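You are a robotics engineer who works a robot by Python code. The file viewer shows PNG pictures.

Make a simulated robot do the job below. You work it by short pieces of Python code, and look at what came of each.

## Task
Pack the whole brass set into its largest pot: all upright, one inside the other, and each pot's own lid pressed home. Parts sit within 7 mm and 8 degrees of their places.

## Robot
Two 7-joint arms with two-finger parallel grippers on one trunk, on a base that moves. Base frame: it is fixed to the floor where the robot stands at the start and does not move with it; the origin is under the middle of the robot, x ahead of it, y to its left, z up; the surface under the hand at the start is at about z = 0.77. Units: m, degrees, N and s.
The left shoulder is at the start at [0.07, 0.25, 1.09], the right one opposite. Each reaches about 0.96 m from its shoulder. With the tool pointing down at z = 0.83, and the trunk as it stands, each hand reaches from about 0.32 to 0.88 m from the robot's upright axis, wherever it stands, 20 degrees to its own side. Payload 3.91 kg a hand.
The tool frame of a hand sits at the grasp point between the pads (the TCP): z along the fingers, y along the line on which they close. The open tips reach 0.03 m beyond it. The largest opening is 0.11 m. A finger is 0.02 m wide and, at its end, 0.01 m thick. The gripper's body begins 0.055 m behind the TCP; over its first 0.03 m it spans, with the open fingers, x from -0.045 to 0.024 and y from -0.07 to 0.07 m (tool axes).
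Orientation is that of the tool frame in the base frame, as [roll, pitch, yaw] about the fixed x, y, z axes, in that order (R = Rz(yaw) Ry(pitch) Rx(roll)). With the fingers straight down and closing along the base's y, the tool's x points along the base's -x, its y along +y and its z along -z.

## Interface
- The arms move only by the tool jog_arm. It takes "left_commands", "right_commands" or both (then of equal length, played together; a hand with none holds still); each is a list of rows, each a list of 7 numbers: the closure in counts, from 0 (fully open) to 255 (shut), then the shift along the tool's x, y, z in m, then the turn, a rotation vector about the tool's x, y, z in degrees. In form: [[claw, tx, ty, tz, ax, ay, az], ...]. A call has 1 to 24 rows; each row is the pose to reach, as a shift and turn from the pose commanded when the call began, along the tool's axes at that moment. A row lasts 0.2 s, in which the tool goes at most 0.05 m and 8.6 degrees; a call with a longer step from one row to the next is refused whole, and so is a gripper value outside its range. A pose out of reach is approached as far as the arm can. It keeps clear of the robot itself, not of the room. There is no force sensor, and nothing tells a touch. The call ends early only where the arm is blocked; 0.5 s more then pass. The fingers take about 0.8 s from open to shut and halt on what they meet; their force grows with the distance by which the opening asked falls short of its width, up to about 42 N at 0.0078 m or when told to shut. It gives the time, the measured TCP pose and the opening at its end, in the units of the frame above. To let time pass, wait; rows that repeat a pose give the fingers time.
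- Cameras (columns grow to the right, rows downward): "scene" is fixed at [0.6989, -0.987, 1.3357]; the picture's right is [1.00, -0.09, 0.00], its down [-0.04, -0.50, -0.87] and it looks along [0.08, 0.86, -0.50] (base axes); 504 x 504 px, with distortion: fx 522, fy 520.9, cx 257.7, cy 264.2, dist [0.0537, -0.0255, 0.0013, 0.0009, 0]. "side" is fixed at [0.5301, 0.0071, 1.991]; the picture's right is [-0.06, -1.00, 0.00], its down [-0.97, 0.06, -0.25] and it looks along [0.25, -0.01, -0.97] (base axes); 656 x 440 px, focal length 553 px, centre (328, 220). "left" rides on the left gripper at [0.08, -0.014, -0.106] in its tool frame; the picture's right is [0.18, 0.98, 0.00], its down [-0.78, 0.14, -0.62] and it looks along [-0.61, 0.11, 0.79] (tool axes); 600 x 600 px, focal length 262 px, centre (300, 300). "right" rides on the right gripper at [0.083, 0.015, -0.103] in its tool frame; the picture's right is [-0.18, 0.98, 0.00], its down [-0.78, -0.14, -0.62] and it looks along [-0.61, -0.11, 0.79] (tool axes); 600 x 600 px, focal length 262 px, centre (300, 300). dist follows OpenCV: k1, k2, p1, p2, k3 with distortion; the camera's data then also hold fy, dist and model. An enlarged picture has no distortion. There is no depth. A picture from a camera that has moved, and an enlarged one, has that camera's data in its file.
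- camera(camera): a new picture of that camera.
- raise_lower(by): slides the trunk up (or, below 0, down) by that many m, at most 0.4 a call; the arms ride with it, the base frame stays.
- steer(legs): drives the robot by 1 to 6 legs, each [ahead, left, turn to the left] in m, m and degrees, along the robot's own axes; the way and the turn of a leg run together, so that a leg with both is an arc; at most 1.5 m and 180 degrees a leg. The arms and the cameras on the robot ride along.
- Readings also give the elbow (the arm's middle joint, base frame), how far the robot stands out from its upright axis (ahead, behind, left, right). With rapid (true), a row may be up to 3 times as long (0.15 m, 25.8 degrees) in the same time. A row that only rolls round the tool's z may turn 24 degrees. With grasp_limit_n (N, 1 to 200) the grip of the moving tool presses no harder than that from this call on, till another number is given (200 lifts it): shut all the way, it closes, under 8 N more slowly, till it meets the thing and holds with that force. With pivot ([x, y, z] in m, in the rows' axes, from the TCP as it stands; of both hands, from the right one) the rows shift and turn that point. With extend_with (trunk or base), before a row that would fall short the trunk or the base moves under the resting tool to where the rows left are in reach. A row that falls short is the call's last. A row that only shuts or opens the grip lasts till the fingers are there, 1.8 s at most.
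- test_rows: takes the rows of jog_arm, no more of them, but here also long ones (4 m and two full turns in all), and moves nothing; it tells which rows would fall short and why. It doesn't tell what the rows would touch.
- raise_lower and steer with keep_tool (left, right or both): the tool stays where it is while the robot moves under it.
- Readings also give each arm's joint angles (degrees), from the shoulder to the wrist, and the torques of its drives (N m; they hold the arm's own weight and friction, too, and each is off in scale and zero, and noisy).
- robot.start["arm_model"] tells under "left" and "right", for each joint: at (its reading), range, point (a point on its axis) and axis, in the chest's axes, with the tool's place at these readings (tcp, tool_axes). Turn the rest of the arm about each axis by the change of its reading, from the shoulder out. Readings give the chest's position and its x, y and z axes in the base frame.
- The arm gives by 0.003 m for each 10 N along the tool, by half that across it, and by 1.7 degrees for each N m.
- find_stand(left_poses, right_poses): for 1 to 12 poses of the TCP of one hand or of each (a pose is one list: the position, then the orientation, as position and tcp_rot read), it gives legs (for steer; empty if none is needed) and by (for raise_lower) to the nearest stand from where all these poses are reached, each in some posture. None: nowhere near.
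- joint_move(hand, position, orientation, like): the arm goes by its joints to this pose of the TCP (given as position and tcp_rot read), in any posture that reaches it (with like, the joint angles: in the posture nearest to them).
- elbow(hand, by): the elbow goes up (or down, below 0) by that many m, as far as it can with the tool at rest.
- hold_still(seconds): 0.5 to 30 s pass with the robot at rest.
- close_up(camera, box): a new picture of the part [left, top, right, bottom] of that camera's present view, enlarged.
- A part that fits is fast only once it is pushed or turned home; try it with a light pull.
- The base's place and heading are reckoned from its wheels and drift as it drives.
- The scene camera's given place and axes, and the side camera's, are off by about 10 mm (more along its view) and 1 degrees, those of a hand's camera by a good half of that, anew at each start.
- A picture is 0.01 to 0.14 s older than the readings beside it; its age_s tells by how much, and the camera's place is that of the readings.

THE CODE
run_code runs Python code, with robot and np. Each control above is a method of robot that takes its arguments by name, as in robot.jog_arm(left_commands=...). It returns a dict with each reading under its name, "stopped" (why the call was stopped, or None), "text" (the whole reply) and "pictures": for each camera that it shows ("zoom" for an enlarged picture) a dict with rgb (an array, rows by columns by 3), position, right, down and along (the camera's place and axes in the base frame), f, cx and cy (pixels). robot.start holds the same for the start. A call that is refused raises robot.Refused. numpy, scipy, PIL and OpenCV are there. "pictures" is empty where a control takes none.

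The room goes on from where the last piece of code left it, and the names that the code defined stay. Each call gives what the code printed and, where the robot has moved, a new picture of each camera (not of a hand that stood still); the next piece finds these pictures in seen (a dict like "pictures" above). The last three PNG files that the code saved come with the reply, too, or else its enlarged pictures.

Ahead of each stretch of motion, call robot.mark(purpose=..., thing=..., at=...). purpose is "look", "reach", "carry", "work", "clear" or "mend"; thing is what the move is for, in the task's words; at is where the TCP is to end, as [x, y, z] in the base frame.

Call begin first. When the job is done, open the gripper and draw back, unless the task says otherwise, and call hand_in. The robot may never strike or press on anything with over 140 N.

Request:
begin()

```text
The code runs in /workdir/runs/start0.
t: 0.0
left_position: [0.4906, 0.2679, 1.1229]
left_tcp_rot: [180.0, -0.1, 179.9]
left_width: 0.11
left_joint angles: [102.2, 52.5, -69.2, 110.5, 109.0, -115.2, 63.7]
left_joint torques: [17.77, -2.64, 7.47, -2.61, 0.03, -0.13, -0.12]
left_elbow: [0.3196, 0.5547, 1.1511]
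right_position: [0.5609, -0.2699, 1.1664]
right_tcp_rot: [179.9, -0.2, 180.0]
right_width: 0.1099
right_joint angles: [110.5, 46.2, -77.8, 93.8, -72.6, 115.2, -126.9]
right_joint torques: [18.02, -4.01, 8.55, -3.95, 0.28, 0.19, -0.18]
right_elbow: [0.3423, -0.5253, 1.1969]
trunk travel left (down, up): [-0.525, 0.415]
robot x, y, heading: [0.0004, 0.0002, -0.1]
stands out: [0.617, 0.29, 0.637, 0.605]
chest position: [0.0033, 0.0007, 1.0901]
chest axes: [[1.0, 0.0, -0.0038], [0.0, 1.0, -0.0001], [0.0038, 0.0001, 1.0]]
at 0 s; pictures: scene, right, left, side
```

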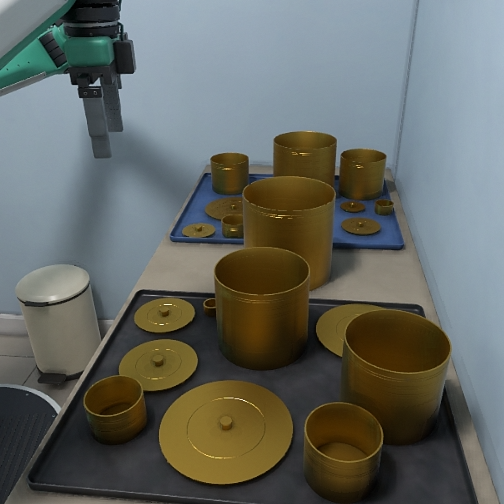

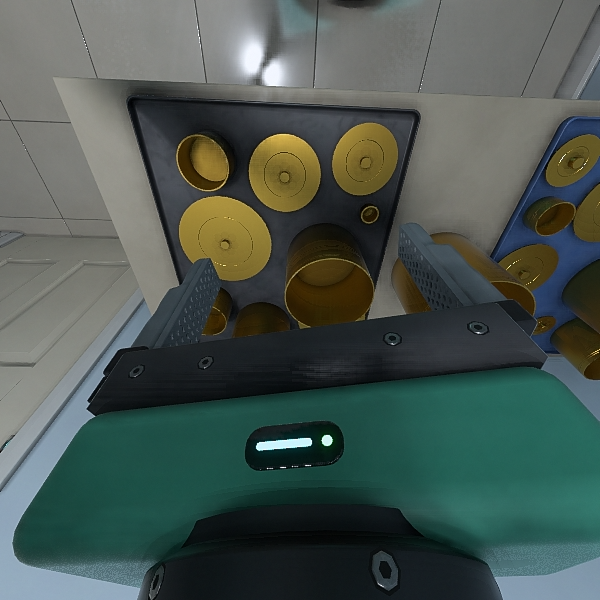

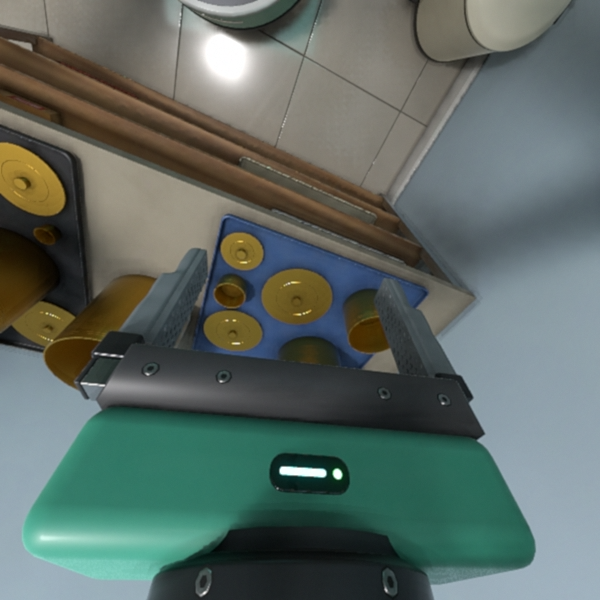

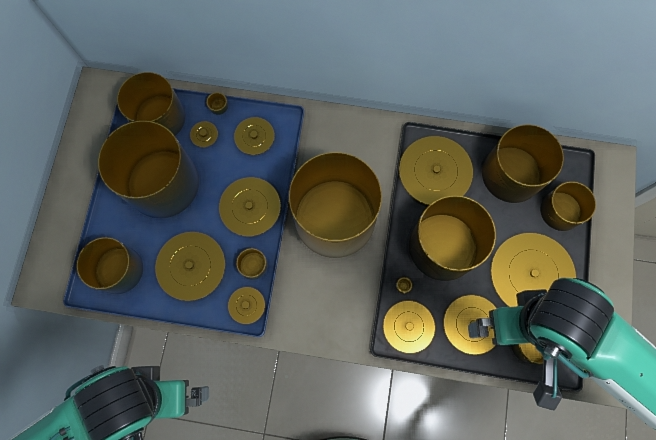

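```python
from PIL import Image
import cv2, pickle
print(robot.start.keys())
print(robot.start['arm_model'])
for k,v in robot.start['pictures'].items():
    print(k,{kk:(vv if kk!='rgb' else vv.shape) for kk,vv in v.items()})
S0=robot.start['pictures']
Z={}
Z['sL']=robot.close_up(camera='side',box=[50,60,330,340])['pictures']['zoom']
Z['sR']=robot.close_up(camera='side',box=[350,110,630,390])['pictures']['zoom']
Z['sC']=robot.close_up(camera='side',box=[270,135,400,265])['pictures']['zoom']
for k,v in Z.items():
    print(k,{kk:(vv if kk!='rgb' else vv.shape) for kk,vv in v.items()})
```

```text
dict_keys(['stopped', 'text', 't', 'left_position', 'left_tcp_rot', 'left_width', 'left_joint angles', 'left_joint torques', 'left_elbow', 'right_position', 'right_tcp_rot', 'right_width', 'right_joint angles', 'right_joint torques', 'right_elbow', 'trunk travel left (down, up)', 'robot x, y, heading', 'stands out', 'chest position', 'chest axes', 'pictures', 'arm_model'])
{'left': {'at': [102.16, 52.47, -69.17, 110.5, 108.99, -115.2, 63.7], 'range': [[-66.0, 170.0], [-23.0, 147.0], [-147.0, 147.0], [2.0, 144.0], [-164.0, 164.0], [-115.0, 115.0], [-172.0, 172.0]], 'point': [[0.0659, 0.1743, 0.0006], [0.0659, 0.2499, 0.0006], [0.1373, 0.3451, 0.0163], [0.3169, 0.5557, 0.0629], [0.3797, 0.4706, 0.1196], [0.48, 0.2665, 0.2274], [0.4803, 0.2665, 0.1724]], 'axis': [[0.0, -1.0, -0.0001], [-0.2142, -0.0001, 0.9768], [-0.5951, -0.793, -0.1306], [0.4757, -0.2165, -0.8526], [-0.3983, 0.8111, -0.4283], [-0.8964, -0.4433, -0.0058], [-0.0064, -0.0002, 1.0]], 'slides': [False, False, False, False, False, False, False], 'tcp': [0.4812, 0.2665, 0.0374], 'tool_axes': [[-1.0, -0.0001, -0.0064], [-0.0001, 1.0, 0.0002], [0.0064, 0.0002, -1.0]]}, 'right': {'at': [110.49, 46.17, -77.79, 93.84, -72.65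, 115.23, -126.88], 'range': [[-66.0, 170.0], [-23.0, 147.0], [-147.0, 147.0], [2.0, 144.0], [-164.0, 164.0], [-115.0, 115.0], [-172.0, 172.0]], 'point': [[0.0659, -0.1745, 0.0006], [0.0659, -0.2501, 0.0006], [0.1436, -0.3366, 0.0299], [0.3367, -0.5251, 0.1074], [0.4144, -0.4529, 0.1638], [0.5503, -0.2708, 0.2719], [0.5506, -0.2708, 0.2169]], 'axis': [[0.0, -1.0, -0.0001], [0.3535, 0.0001, -0.9354], [0.6478, -0.7214, 0.2448], [-0.4883, -0.1466, 0.8603], [0.54, 0.7236, 0.4298], [-0.8, 0.6, -0.0051], [0.0065, 0.0001, -1.0]], 'slides': [False, False, False, False, False, False, False], 'tcp': [0.5515, -0.2708, 0.0819], 'tool_axes': [[-1.0, 0.0, -0.0065], [0.0, 1.0, 0.0001], [0.0065, 0.0001, -1.0]]}}
scene {'position': array([ 0.6989, -0.987 ,  1.3357]), 'right': array([ 0.9962, -0.0875,  0.    ]), 'down': array([-0.0438, -0.4984, -0.8658]), 'along': array([ 0.0758,  0.8625, -0.5004]), 'f': 522.0, 'cx': 257.7, 'cy': 264.2, 'fy': 520.9, 'dist': array([ 0.0537, -0.0255,  0.0013,  0.0009,  0.    ]), 'model': 'radial', 'age_s': 0.079, 'rgb': (504, 504, 3)}
right {'position': array([ 0.4773, -0.2555,  1.2713]), 'right': array([ 1.783e-01,  9.840e-01, -1.000e-04]), 'down': array([ 0.7762, -0.1406,  0.6146]), 'along': array([ 0.6047, -0.1097, -0.7888]), 'f': 261.6, 'cx': 300.0, 'cy': 300.0, 'age_s': 0.053, 'rgb': (600, 600, 3)}
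left {'position': array([0.4091, 0.2518, 1.229 ]), 'right': array([-0.1785,  0.984 , -0.    ]), 'down': array([0.7768, 0.1409, 0.6138]), 'along': array([ 0.6039,  0.1097, -0.7894]), 'f': 261.6, 'cx': 300.0, 'cy': 300.0, 'age_s': 0.054, 'rgb': (600, 600, 3)}
side {'position': array([0.5301, 0.0071, 1.991 ]), 'right': array([-0.0577, -0.9983,  0.    ]), 'down': array([-0.9654,  0.0558, -0.2548]), 'along': array([ 0.2544, -0.0147, -0.967 ]), 'f': 552.6, 'cx': 328.0, 'cy': 220.0, 'age_s': 0.108, 'rgb': (440, 656, 3)}
sL {'position': array([0.5301, 0.0071, 1.991 ]), 'right': array([-0.0577, -0.9983,  0.    ]), 'down': array([-0.9654,  0.0558, -0.2548]), 'along': array([ 0.2544, -0.0147, -0.967 ]), 'f': 868.3, 'cx': 515.4, 'cy': 251.4, 'age_s': 0.108, 'rgb': (440, 656, 3)}
sR {'position': array([0.5301, 0.0071, 1.991 ]), 'right': array([-0.0577, -0.9983,  0.    ]), 'down': array([-0.9654,  0.0558, -0.2548]), 'along': array([ 0.2544, -0.0147, -0.967 ]), 'f': 868.3, 'cx': 140.6, 'cy': 172.9, 'age_s': 0.108, 'rgb': (440, 656, 3)}
sC {'position': array([0.5301, 0.0071, 1.991 ]), 'right': array([-0.0577, -0.9983,  0.    ]), 'down': array([-0.9654,  0.0558, -0.2548]), 'along': array([ 0.2544, -0.0147, -0.967 ]), 'f': 1870.2, 'cx': 304.3, 'cy': 287.7, 'age_s': 0.108, 'rgb': (440, 656, 3)}
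at 0 s; pictures: 002_zoom.png, 003_zoom.png, 004_zoom.png
```

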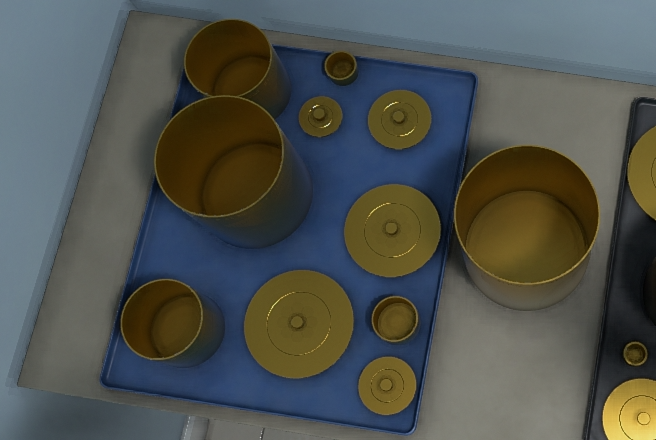

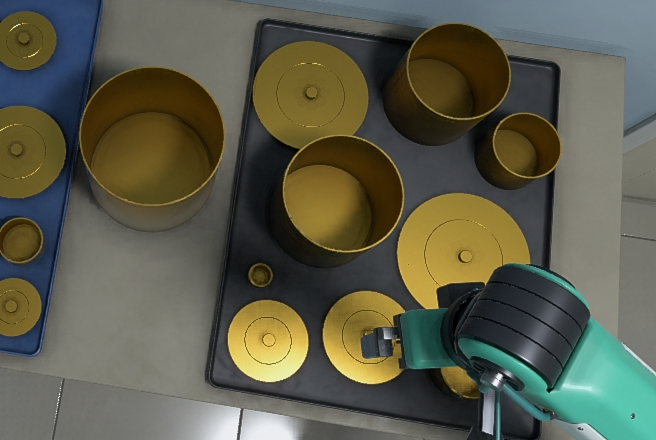

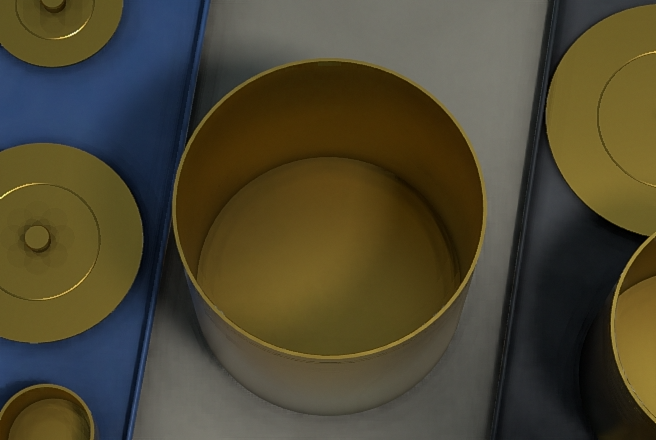

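```python
Z['cF']=robot.close_up(camera='scene',box=[160,120,420,260])['pictures']['zoom']
Z['cN']=robot.close_up(camera='scene',box=[70,270,310,500])['pictures']['zoom']
Z['rA']=robot.close_up(camera='right',box=[150,90,430,350])['pictures']['zoom']
```

```text
at 0 s; pictures: 005_zoom.png, 006_zoom.png, 007_zoom.png
```

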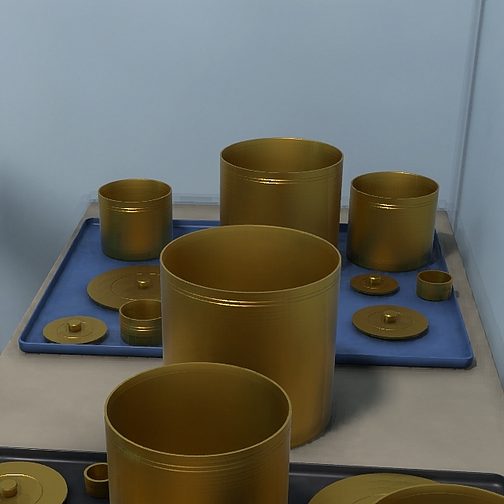

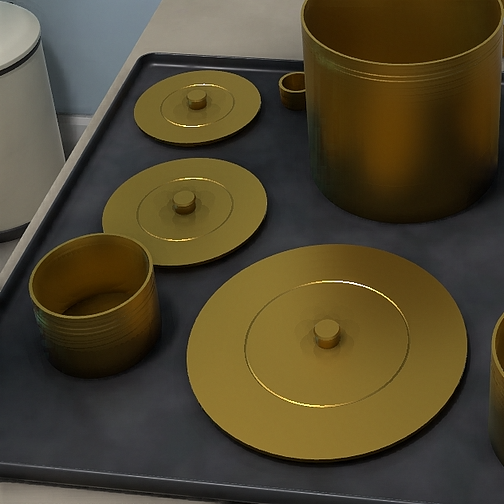

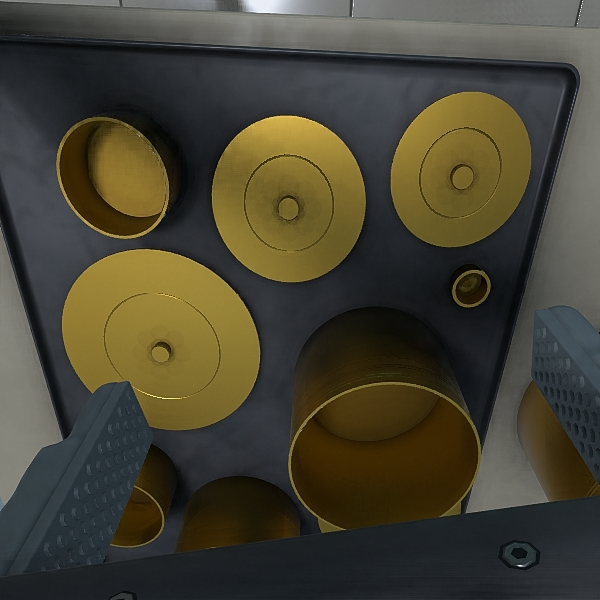

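```python
from scipy.optimize import least_squares
from scipy.spatial.transform import Rotation as Rot
from scipy import ndimage as ndi
def axes(c):
    M=np.array([c['right'],c['down'],c['along']],float)
    U,_,Vt=np.linalg.svd(M); return U@Vt
def proj(c,P):
    P=np.atleast_2d(P); q=(P-c['position'])@axes(c).T
    x=q[:,0]/q[:,2]; y=q[:,1]/q[:,2]
    if 'dist' in c and c['dist'] is not None:
        k1,k2,p1,p2,k3=c['dist']; r2=x*x+y*y; g=1+k1*r2+k2*r2**2+k3*r2**3
        x,y=x*g+2*p1*x*y+p2*(r2+2*x*x), y*g+p1*(r2+2*y*y)+2*p2*x*y
    return np.c_[c['f']*x+c['cx'],c.get('fy',c['f'])*y+c['cy']]
def ray(c,uv):
    uv=np.atleast_2d(np.array(uv,float))
    x=(uv[:,0]-c['cx'])/c['f']; y=(uv[:,1]-c['cy'])/c.get('fy',c['f'])
    if 'dist' in c and c['dist'] is not None:
        u=cv2.undistortPoints(np.c_[x,y].reshape(-1,1,2),np.eye(3),np.array(c['dist'])).reshape(-1,2); x,y=u[:,0],u[:,1]
    return np.c_[x,y,np.ones(len(x))]@axes(c)
def onz(c,uv,z):
    d=ray(c,uv); return c['position']+d*((z-c['position'][2])/d[:,2])[:,None]
def tri(obs):
    A=np.zeros((3,3));b=np.zeros(3)
    for c,uv in obs:
        d=ray(c,uv)[0]; d/=np.linalg.norm(d); M=np.eye(3)-np.outer(d,d); A+=M; b+=M@c['position']
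    p=np.linalg.solve(A,b)
    return p,[np.round(proj(c,p)[0]-uv,1) for c,uv in obs]
# knobs
K={'Lbig':[(Z['sR'],(465,256)),(Z['cN'],(326,328)),(Z['rA'],(160,353))],
 'Lr2':[(Z['cN'],(184,197)),(Z['rA'],(288,209))],
 'Lr1':[(Z['sR'],(268,340)),(Z['cN'],(196,95)),(Z['rA'],(463,177))],
 'La':[(Z['sL'],(386,384)),(Z['cF'],(74,322)),(S0['left'],(241,254))],
 'Lb':[(Z['sL'],(297,322)),(Z['cF'],(144,281)),(S0['left'],(297,301))],
 'Lc':[(Z['sL'],(399,116)),(Z['cF'],(390,314))],
 'Ld':[(Z['sL'],(318,114)),(Z['cF'],(372,277))],
 'Le':[(Z['sL'],(391,228)),(S0['left'],(232,332))],
}
for k,o in K.items():
    p,e=tri(o); print(k,np.round(p,4),e)
R={'P11':[(Z['sL'],(527,215)),(Z['cF'],(251,258))],
'PA':[(Z['sL'],(219,156)),(Z['cF'],(282,155))],
'PB':[(Z['sL'],(229,58)),(Z['cF'],(394,185))],
'PC':[(Z['sL'],(162,319)),(Z['cF'],(135,189))],
'PD':[(Z['sL'],(395,318)),(Z['cF'],(143,309))],
'PE':[(Z['sL'],(341,65)),(Z['cF'],(435,276))],
'PF':[(Z['sR'],(344,193)),(S0['scene'],(262,269))],
'PG':[(Z['sR'],(458,72)),(S0['scene'],(397,339))],
'PH':[(Z['sR'],(526,145)),(S0['scene'],(343,430))],
'PI':[(Z['rA'],(113,177)),(Z['cN'],(91,275))],
'PJ':[(Z['sR'],(260,274)),(Z['rA'],(472,289)),(Z['cN'],(296,82))]}
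for k,o in R.items():
    p,e=tri(o); print(k,np.round(p,4),e)
for uv in [(12,305),(82,66),(636,146),(632,407)]: print(onz(S0['side'],uv,0.77))
```

```text
Lbig [ 0.6975 -0.457   0.7731] [array([-3.4,  3.8]), array([-3.6,  4.2]), array([-1.1,  9.1])]
Lr2 [ 0.5895 -0.3025  0.766 ] [array([-4.8,  1.9]), array([2.3, 4.7])]
Lr1 [ 0.5941 -0.1669  0.7722] [array([-4.1,  6.2]), array([-0. , -1.4]), array([-8.3, 12.6])]
La [0.663  0.1805 0.776 ] [array([-0.7,  4.9]), array([ 6.7, -1.5]), array([-1. , -1.2])]
Lb [0.7575 0.3057 0.7751] [array([-1.5,  5. ]), array([ 6.1, -2. ]), array([-1.2, -1.2])]
Lc [1.0594 0.151  0.7851] [array([-0.1,  4.5]), array([ 5.1, -1.9])]
Ld [1.068  0.272  0.7842] [array([-0. ,  5.8]), array([ 6. , -2.3])]
Le [0.8996 0.1684 0.7597] [array([0.9, 0.4]), array([0.5, 0.3])]
P11 [ 0.8497 -0.0262  0.9394] [array([0.1, 2.9]), array([ 3.4, -1.1])]
PA [0.9523 0.369  0.9274] [array([0.2, 6. ]), array([ 5.4, -2. ])]
PB [1.1169 0.3761 0.8789] [array([-0. ,  6.5]), array([ 6. , -2.6])]
PC [0.7543 0.4623 0.8535] [array([0.6, 7. ]), array([ 6.1, -1.6])]
PD [0.7493 0.161  0.7996] [array([0.6, 5.8]), array([ 6.3, -1.5])]
PE [1.1412 0.2346 0.7983] [array([-0.1,  4.5]), array([ 4.8, -1.9])]
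PF [ 0.771  -0.2677  0.9096] [array([0.1, 1.5]), array([ 1.2, -0.3])]
PG [ 0.9344 -0.4445  0.8949] [array([ 0. , -0.2]), array([-0.2,  0.1])]
PH [ 0.8419 -0.5446  0.8402] [array([-0., -0.]), array([-0.,  0.])]
PI [ 0.5381 -0.423   0.8034] [array([5.1, 7.9]), array([-9. ,  2.4])]
PJ [ 0.6846 -0.1627  0.7777] [array([-4.6,  6.5]), array([-8.1,  9.7]), array([ 1.4, -1.2])]
[[0.69863919 0.69244702 0.77      ]]
[[1.27839614 0.57151935 0.77      ]]
[[ 0.99016437 -0.75022074  0.77      ]]
[[ 0.40948101 -0.62475322  0.77      ]]
at 0 s; pictures: none, as the robot has not moved
```

```python
Z['c1']=robot.close_up(camera='scene',box=[150,360,300,504])['pictures']['zoom']
Z['c2']=robot.close_up(camera='scene',box=[330,175,414,259])['pictures']['zoom']
Z['c3']=robot.close_up(camera='scene',box=[170,175,254,259])['pictures']['zoom']
```

```text
at 0 s; pictures: 008_zoom.png, 009_zoom.png, 010_zoom.png
```

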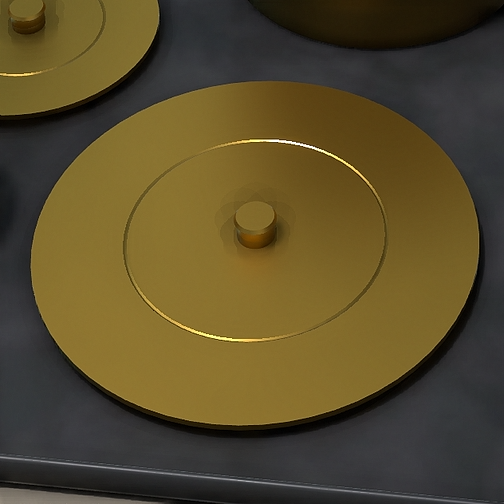

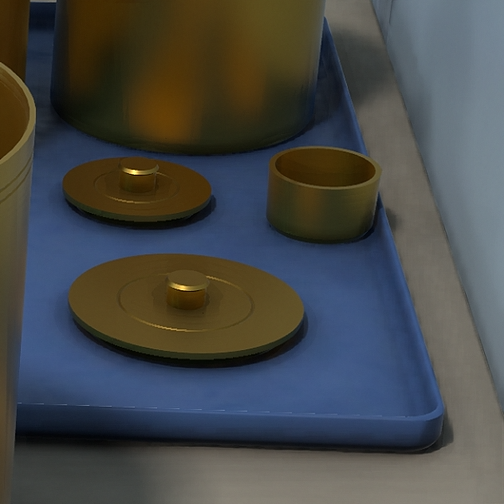

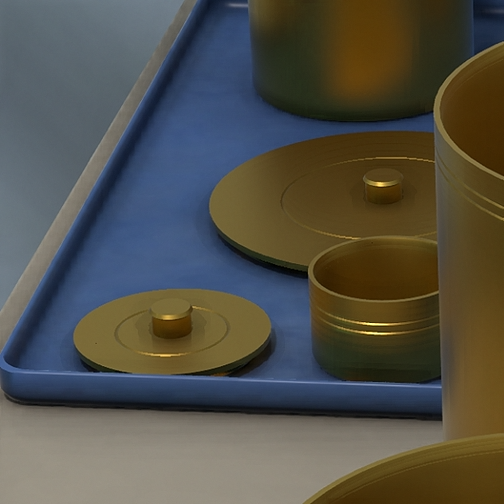

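```python
# rough BA on hand-picked centres
def campert(c,d):
    c2=dict(c); Rm=Rot.from_rotvec(d[3:6]).as_matrix()
    A=axes(c)@Rm.T
    c2['position']=c['position']+d[:3]; c2['right'],c2['down'],c2['along']=A
    return c2
def camname(c):
    for n in S0:
        if np.allclose(c['position'],S0[n]['position'],atol=2e-3): return n
CN=['side','scene','left','right']
allo={**K,**R}; allo['Le']=[(Z['sL'],(391,228)),(S0['left'],(232,332))]
names=list(allo)
sig={'side':[.01]*3+[np.radians(1)]*3,'scene':[.01]*3+[np.radians(1)]*3,'left':[.005]*3+[np.radians(.5)]*3,'right':[.005]*3+[np.radians(.5)]*3}
def res(x):
    D={n:x[6*i:6*i+6] for i,n in enumerate(CN)}; r=[]
    for n in CN: r+=list(D[n]/np.array(sig[n]))
    for j,k in enumerate(names):
        p=x[24+3*j:27+3*j]
        for c,uv in allo[k]:
            r+=list((proj(campert(c,D[camname(c)]),p)[0]-uv)/(1.0 if k in K else 3.0))
        if k in K: r.append((p[2]-x[-1])/0.0005)
    return np.array(r)
x0=np.r_[np.zeros(24),np.concatenate([tri(allo[k])[0] for k in names]),0.78]
s=least_squares(res,x0,loss='soft_l1'); x=s.x
D0={n:x[6*i:6*i+6] for i,n in enumerate(CN)}
for n in CN: print(n,np.round(D0[n][:3],4),np.round(np.degrees(D0[n][3:]),2))
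C0={k:x[24+3*j:27+3*j] for j,k in enumerate(names)}
for k in names: print(k,np.round(C0[k],4))
print(x[-1],s.cost)
C0['Lr3']=onz(campert(Z['sR'],D0['side']),(311,92),x[-1])[0]; print(C0['Lr3'])
```

```text
side [0.0009 0.0018 0.0032] [0.17 0.54 0.24]
scene [-0.0091  0.0045 -0.0012] [ 0.45  0.65 -0.85]
left [-0.0027  0.0006  0.0008] [-0.   -0.08  0.11]
right [ 0.006  -0.0022 -0.0012] [-0.18 -0.3  -0.02]
Lbig [ 0.6925 -0.4523  0.784 ]
Lr2 [ 0.5901 -0.3057  0.784 ]
Lr1 [ 0.5918 -0.1663  0.7839]
La [0.6574 0.1849 0.7841]
Lb [0.752  0.3084 0.7839]
Lc [1.0557 0.1585 0.784 ]
Ld [1.0648 0.2796 0.7839]
Le [0.8812 0.1733 0.7839]
P11 [ 0.8457 -0.02    0.9422]
PA [0.9504 0.3755 0.9301]
PB [1.1159 0.3838 0.8779]
PC [0.7514 0.4676 0.8614]
PD [0.7442 0.1673 0.806 ]
PE [1.1388 0.2423 0.7963]
PF [ 0.7648 -0.261   0.9125]
PG [ 0.9281 -0.4378  0.8931]
PH [ 0.834  -0.5375  0.8399]
PI [ 0.5394 -0.4222  0.8192]
PJ [ 0.6809 -0.1619  0.7878]
0.7839451912384122 6.662656467701461
[ 0.94625903 -0.26147172  0.78394519]
at 0 s; pictures: none, as the robot has not moved
```

```python
rad={'Lbig':.09,'Lr3':.082,'Lb':.075,'Le':.068,'Lr2':.061,'Lr1':.054,'Lc':.046,'La':.039,'Ld':.032,
 'P11':.09,'PA':.082,'PF':.075,'PG':.068,'PB':.061,'PC':.054,'PH':.046,'PI':.039,'PD':.032,'PE':.024,'PJ':.017}
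def circ(c3,r,n=72):
    a=np.linspace(0,2*np.pi,n,endpoint=False)
    return np.c_[c3[0]+r*np.cos(a),c3[1]+r*np.sin(a),np.full(n,c3[2])]
def zoom_on(cam,cpic,P,margin=6,minw=None):
    uv=proj(cpic,P); H,W=cpic['rgb'].shape[:2]
    l,t=uv.min(0)-margin; r,b=uv.max(0)+margin
    cx,cy=(l+r)/2,(t+b)/2
    s=max((r-l)/W,(b-t)/H,1/6)
    w,h=s*W,s*H
    l=np.clip(cx-w/2,0,W-w); t=np.clip(cy-h/2,0,H-h)
    return robot.close_up(camera=cam,box=[int(l),int(t),int(np.ceil(min(W,l+w))),int(np.ceil(min(H,t+h)))])['pictures']['zoom']
ZO={}
vis={'side':[k for k in rad if k!='PI'],'scene':[k for k in rad if k!='Le'],
 'right':['Lbig','Lr1','Lr2','PI','PJ','PF','La','PD','Le'],'left':['La','Lb','Le','PD','PC','Lr1','PJ']}
for cam in CN:
    cp=campert(S0[cam],D0[cam])
    for k in vis[cam]:
        P=circ(C0[k],rad[k]); P2=P.copy(); P2[:,2]=0.768
        try: ZO[cam,k]=zoom_on(cam,cp,np.r_[P,P2])
        except Exception as e: print(cam,k,e)
def montage(ims,fn,cols=5,w=320):
    t=[cv2.resize(np.ascontiguousarray(i),(w,int(w*ims[0].shape[0]/ims[0].shape[1])),interpolation=cv2.INTER_AREA) for i in ims]
    while len(t)%cols: t.append(np.zeros_like(t[0]))
    Image.fromarray(np.vstack([np.hstack(t[i:i+cols]) for i in range(0,len(t),cols)])).save(fn)
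montage([ZO['side',k]['rgb'] for k in vis['side']],'m1.png')
montage([ZO['scene',k]['rgb'] for k in vis['scene']],'m2.png')
montage([ZO[c,k]['rgb'] for c in ['right','left'] for k in vis[c] if (c,k) in ZO],'m3.png',cols=4)
```

```text
at 0 s; pictures: m1.png, m2.png, m3.png
```

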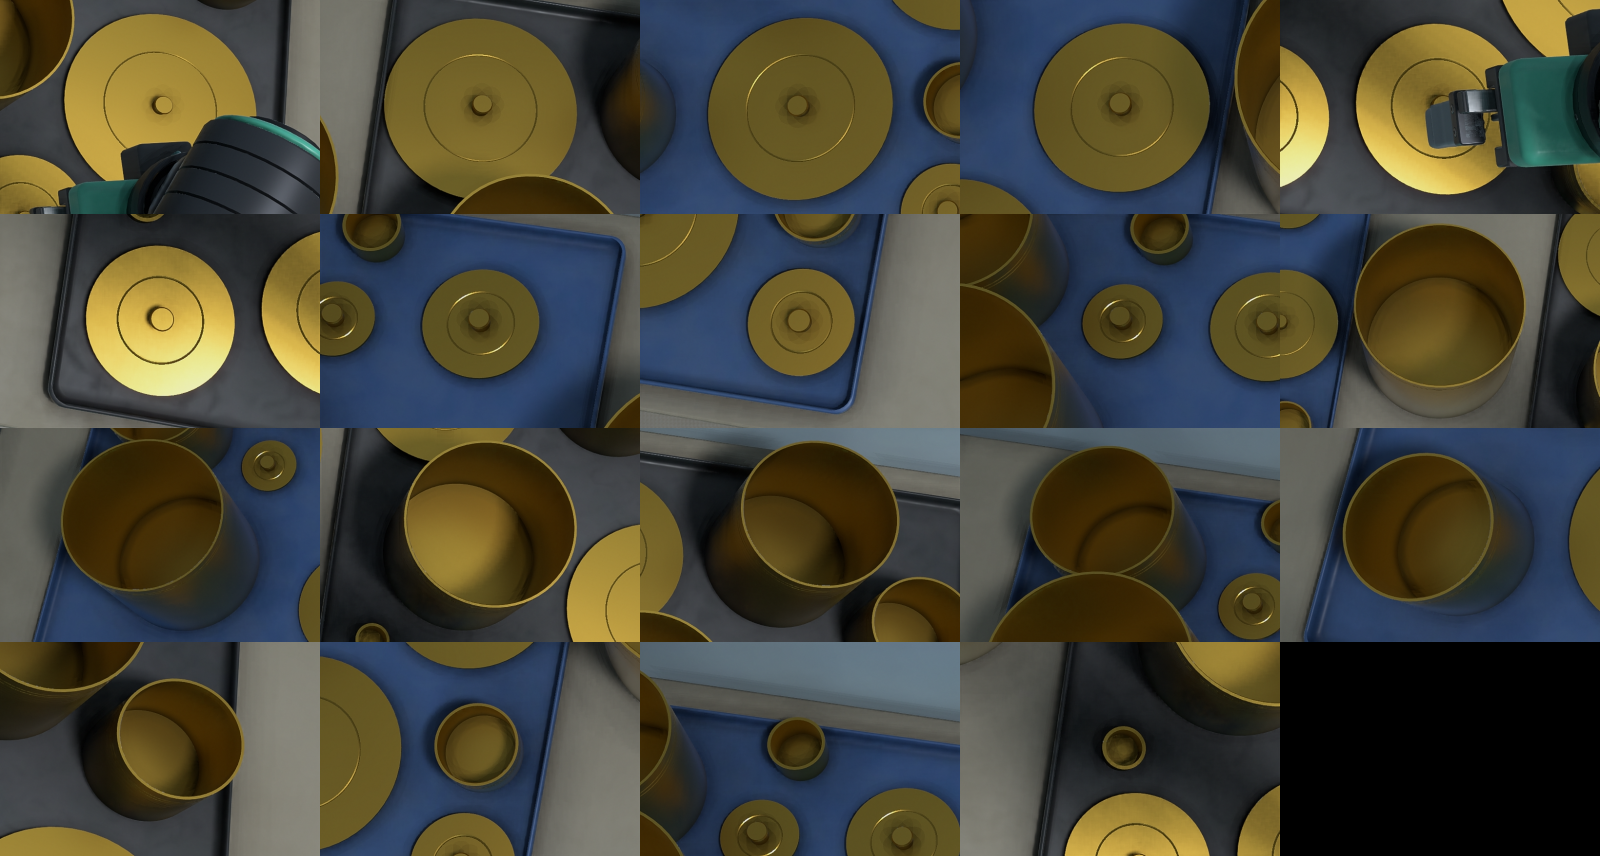

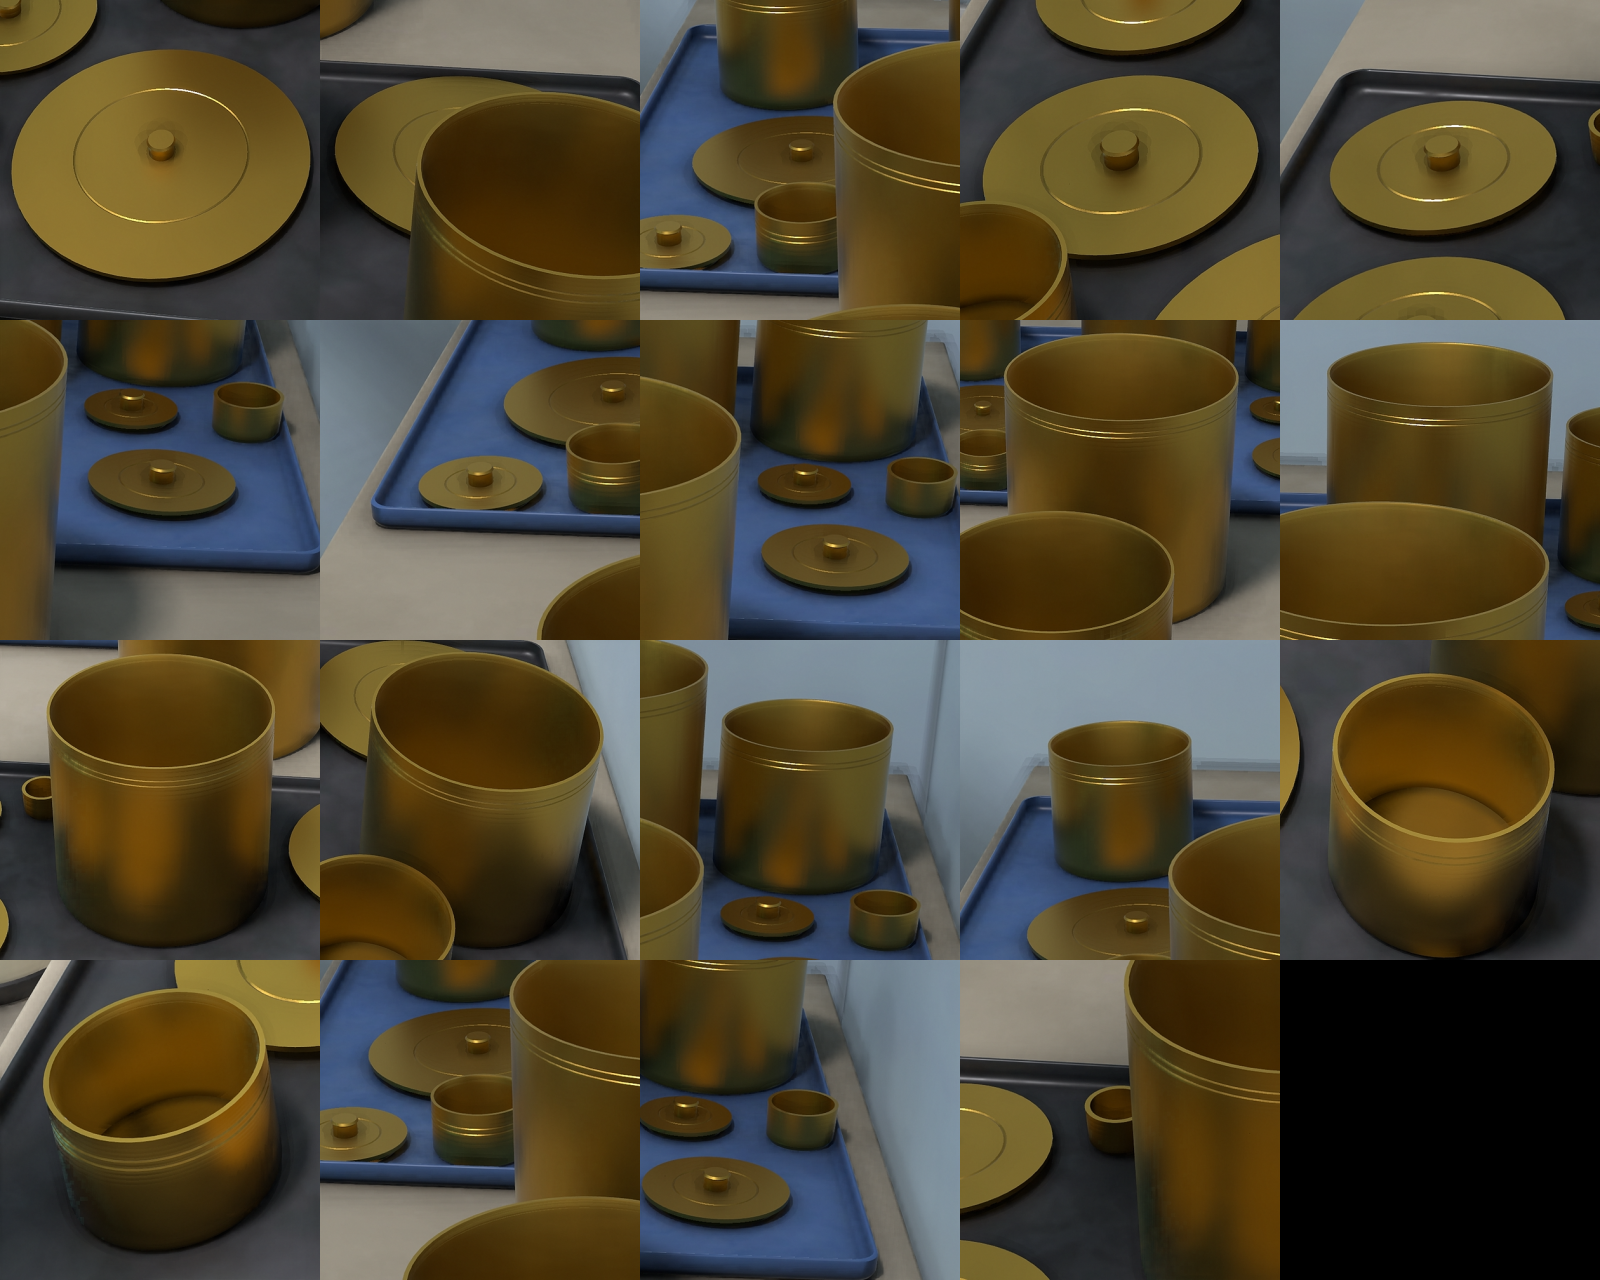

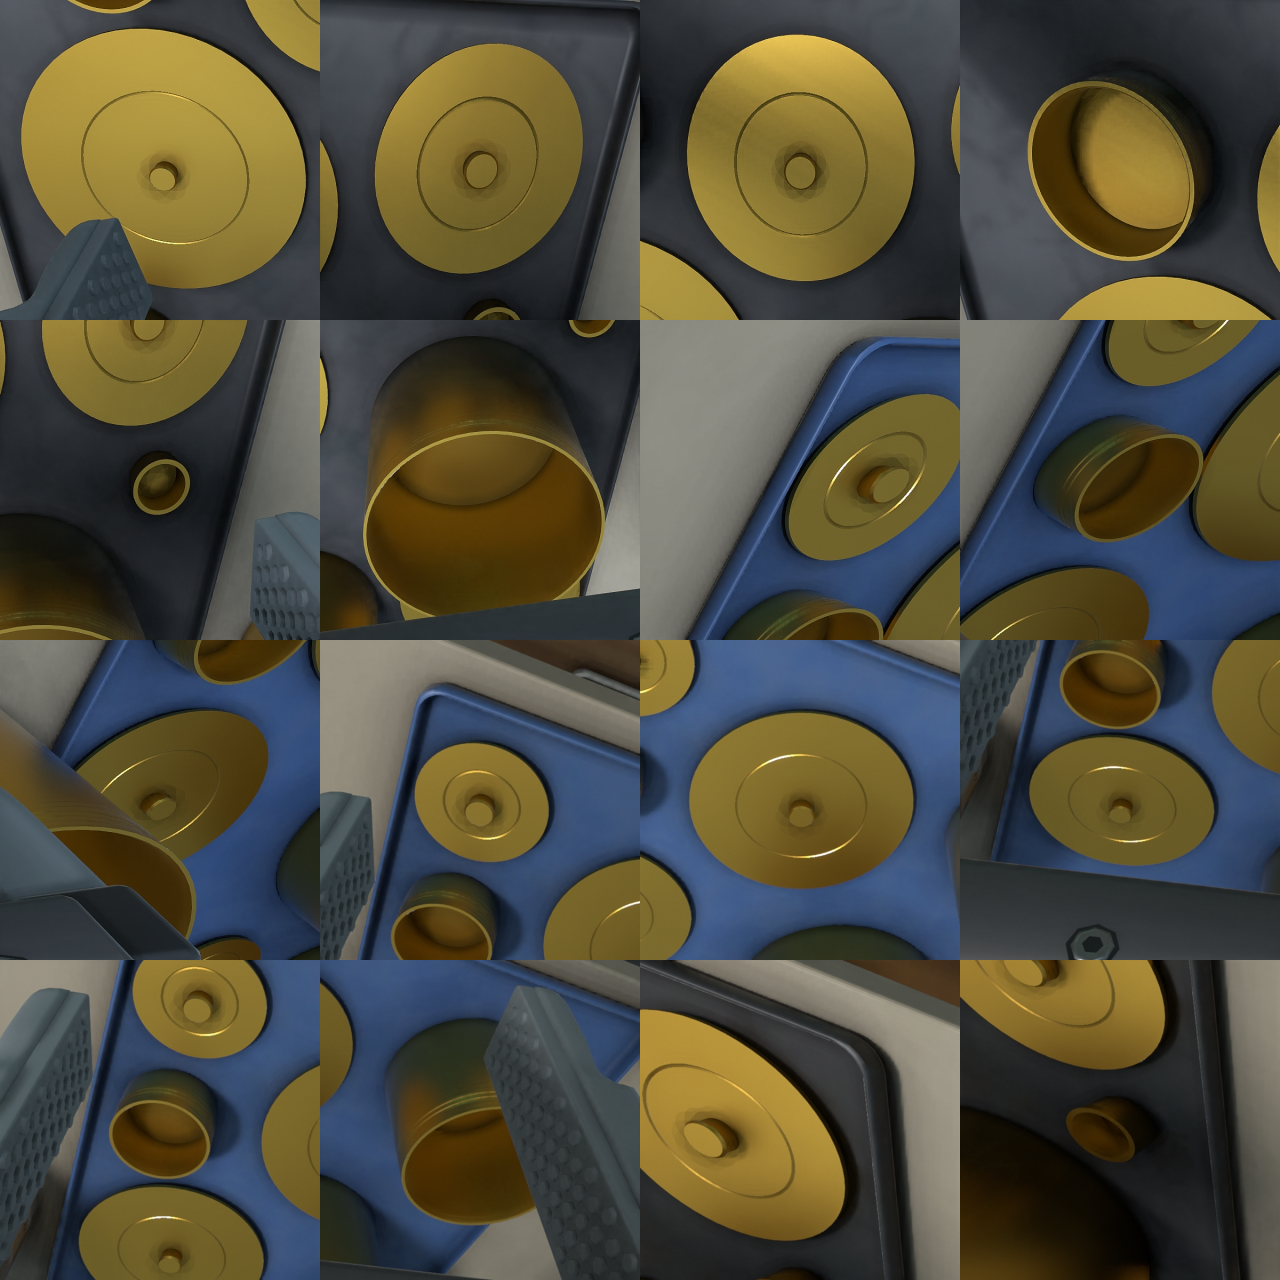

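```python
def feat(pic):
    if '_Y' not in pic:
        im=pic['rgb'].astype(np.float32)
        pic['_Y']=ndi.gaussian_filter((im[...,0]*0.3+im[...,1]*0.7)-0.8*im[...,2],0.7)
    return pic['_Y']
def edges(pic,cam,c3,r,mode,search=0.006,rs=0.004,n=180,w=0.0024,tol=None,thr=4,amask=None):
    # cam: corrected camera for this picture. returns (x,y,r), inlier pixels
    Y=feat(pic); H,W=Y.shape
    a=np.linspace(0,2*np.pi,n,endpoint=False); ca,sa=np.cos(a),np.sin(a)
    st=0.0001; lim=search*1.5+rs+0.004
    dr=np.arange(-lim,lim+st/2,st); c3=np.array(c3,float)
    def smap(c3,r):
        rr=np.maximum(r+dr,1e-4)
        P=np.stack([c3[0]+ca[:,None]*rr,c3[1]+sa[:,None]*rr,np.full((n,len(rr)),c3[2])],-1)
        uv=proj(cam,P.reshape(-1,3)).reshape(n,-1,2)
        ok=(uv[...,0]>2)&(uv[...,0]<W-3)&(uv[...,1]>2)&(uv[...,1]<H-3)
        I=ndi.map_coordinates(Y,[uv[...,1]-0.5,uv[...,0]-0.5],order=1,mode='nearest')
        if mode=='step':
            S=-ndi.gaussian_filter1d(I,2.5,axis=1,order=1)*6.3
        elif mode=='stepin':
            S=ndi.gaussian_filter1d(I,2.5,axis=1,order=1)*6.3
        elif mode=='groove':
            S=np.abs(ndi.gaussian_filter1d(I,3,axis=1)-ndi.median_filter(I,size=(1,41)))
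        else:
            G=ndi.gaussian_filter1d(I,2.5,axis=1,order=1)*6.3; h=int(round(w/2/st))
            g1=np.maximum(np.roll(G,h,1),0); g2=np.maximum(-np.roll(G,-h,1),0); S=np.sqrt(g1*g2)
        S=S*ok
        if amask is not None: S=S*amask(a)[:,None]
        return S,uv
    S,uv=smap(c3,r); Sc=np.clip(ndi.gaussian_filter1d(S,2,axis=1),0,15)
    best=(-1,); g=np.arange(-search,search+1e-9,0.0004); ri=np.arange(-int(rs/st),int(rs/st)+1,2); m=len(dr)//2
    for dx in g:
        for dy in g:
            t=dx*sa-dy*ca
            off=np.round((dx*ca+dy*sa-t*t/(2*r))/st).astype(int)+m
            sc=Sc[np.arange(n)[:,None],np.clip(off[:,None]+ri,0,len(dr)-1)].sum(0); j=sc.argmax()
            if sc[j]>best[0]: best=(sc[j],dx,dy,ri[j]*st)
    c3=c3+[best[1],best[2],0]; r=r+best[3]
    for win in (12,7):
        S,uv=smap(c3,r); j=S[:,m-win:m+win+1].argmax(1)+m-win; v=S[np.arange(n),j]
        ok=(v>thr)&(np.abs(j-m)<win); d=dr[j]
        if ok.sum()<8: return None
        A=np.c_[ca,sa,np.ones(n)]
        p=least_squares(lambda p:(A[ok]@p-d[ok])/0.0002,np.zeros(3),loss='cauchy').x
        c3=c3+[p[0],p[1],0]; r=r+p[2]; e=A@p-d; inl=ok&(np.abs(e)<(tol or 0.0004))
    return np.r_[c3[:2],r],uv[np.arange(n),j][inl]
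def draw(pic,pts,col=(255,0,0),im=None):
    im=np.ascontiguousarray(pic['rgb']).copy() if im is None else im
    for u in pts:
        if np.all(np.abs(u)<1e4): cv2.circle(im,(int(u[0]),int(u[1])),1,col,-1)
    return im
E={}; ims={c:[] for c in CN}
for (cam,k),pic in ZO.items():
    cp=campert(pic,D0[cam]); c3=C0[k].copy()
    if k[0]=='L': c3[2]-=0.010
    o=edges(pic,cp,c3,rad[k],'step' if k[0]=='L' else 'ridge',search=0.006,rs=0.005)
    if o is None: print(cam,k,'none'); continue
    E[cam,k]=o[1]; print(cam,k,np.round(o[0],4),len(o[1])); ims[cam].append(draw(pic,o[1]))
montage(ims['side'],'m1.png');montage(ims['scene'],'m2.png');montage(ims['right']+ims['left'],'m3.png',cols=4)
```

```text
side Lbig [ 0.6917 -0.454   0.0934] 118
side Lr3 [ 0.9453 -0.2626  0.0856] 153
side Lb [0.7513 0.3084 0.0777] 180
side Le [0.8817 0.173  0.0703] 180
side Lr2 [ 0.5891 -0.3071  0.0631] 142
side Lr1 [ 0.5916 -0.1677  0.0556] 180
side Lc [1.0547 0.1589 0.0478] 180
side La [0.6566 0.1844 0.0404] 180
side Ld [1.0657 0.2782 0.0328] 180
side P11 [ 0.8461 -0.0201  0.0912] 180
side PA [0.9501 0.3753 0.0832] 180
side PF [ 0.7648 -0.2603  0.0762] 180
side PG [ 0.9284 -0.4387  0.0688] 180
side PB [1.1151 0.3852 0.0606] 162
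side PC [0.751  0.4678 0.0532] 180
side PH [ 0.8335 -0.5392  0.0463] 180
side PD [0.7446 0.1677 0.0309] 180
side PE [1.1371 0.2432 0.0225] 180
side PJ [ 0.6806 -0.1634  0.0152] 180
scene Lbig [ 0.693  -0.4534  0.093 ] 180
scene Lr3 [ 0.9469 -0.262   0.0857] 93
scene Lb [0.752  0.3102 0.078 ] 85
scene Lr2 [ 0.5901 -0.307   0.063 ] 155
scene Lr1 [ 0.5924 -0.1676  0.0555] 180
scene Lc [1.0572 0.1609 0.048 ] 179
scene La [0.6572 0.1848 0.0405] 174
scene Ld [1.0683 0.2814 0.0329] 156
scene P11 [ 0.8469 -0.0145  0.0918] 82
scene PA [0.9518 0.3798 0.084 ] 39
scene PF [ 0.7653 -0.261   0.0762] 150
scene PG [ 0.9294 -0.4365  0.0689] 168
scene PB [1.1176 0.385  0.0611] 39
scene PC [0.7516 0.4624 0.0534] 34
scene PH [ 0.8344 -0.538   0.0462] 180
scene PI [ 0.5402 -0.4208  0.0388] 175
scene PD [0.7453 0.1648 0.0309] 61
scene PE [1.1391 0.2396 0.0226] 83
scene PJ [ 0.6814 -0.1627  0.0152] 115
left La [0.6609 0.1852 0.0403] 180
left Lb [0.7547 0.309  0.0772] 140
left Le [0.884  0.1736 0.0696] 120
left PD [0.7475 0.1691 0.0307] 180
left PC [0.7524 0.4669 0.0519] 109
left Lr1 [ 0.5967 -0.169   0.0556] 122
left PJ [ 0.6857 -0.1646  0.0152] 127
right Lbig [ 0.6937 -0.4523  0.0935] 155
right Lr1 [ 0.5924 -0.1666  0.0552] 180
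right Lr2 [ 0.5902 -0.3054  0.0629] 180
right PI [ 0.5415 -0.4231  0.039 ] 180
right PJ [ 0.6812 -0.162   0.0152] 180
right PF [ 0.7646 -0.2584  0.0762] 128
right La [0.6559 0.1819 0.0399] 158
right PD [0.7426 0.1646 0.0306] 180
right Le [0.88   0.1722 0.0694] 91
at 0 s; pictures: m1.png, m2.png, m3.png
```

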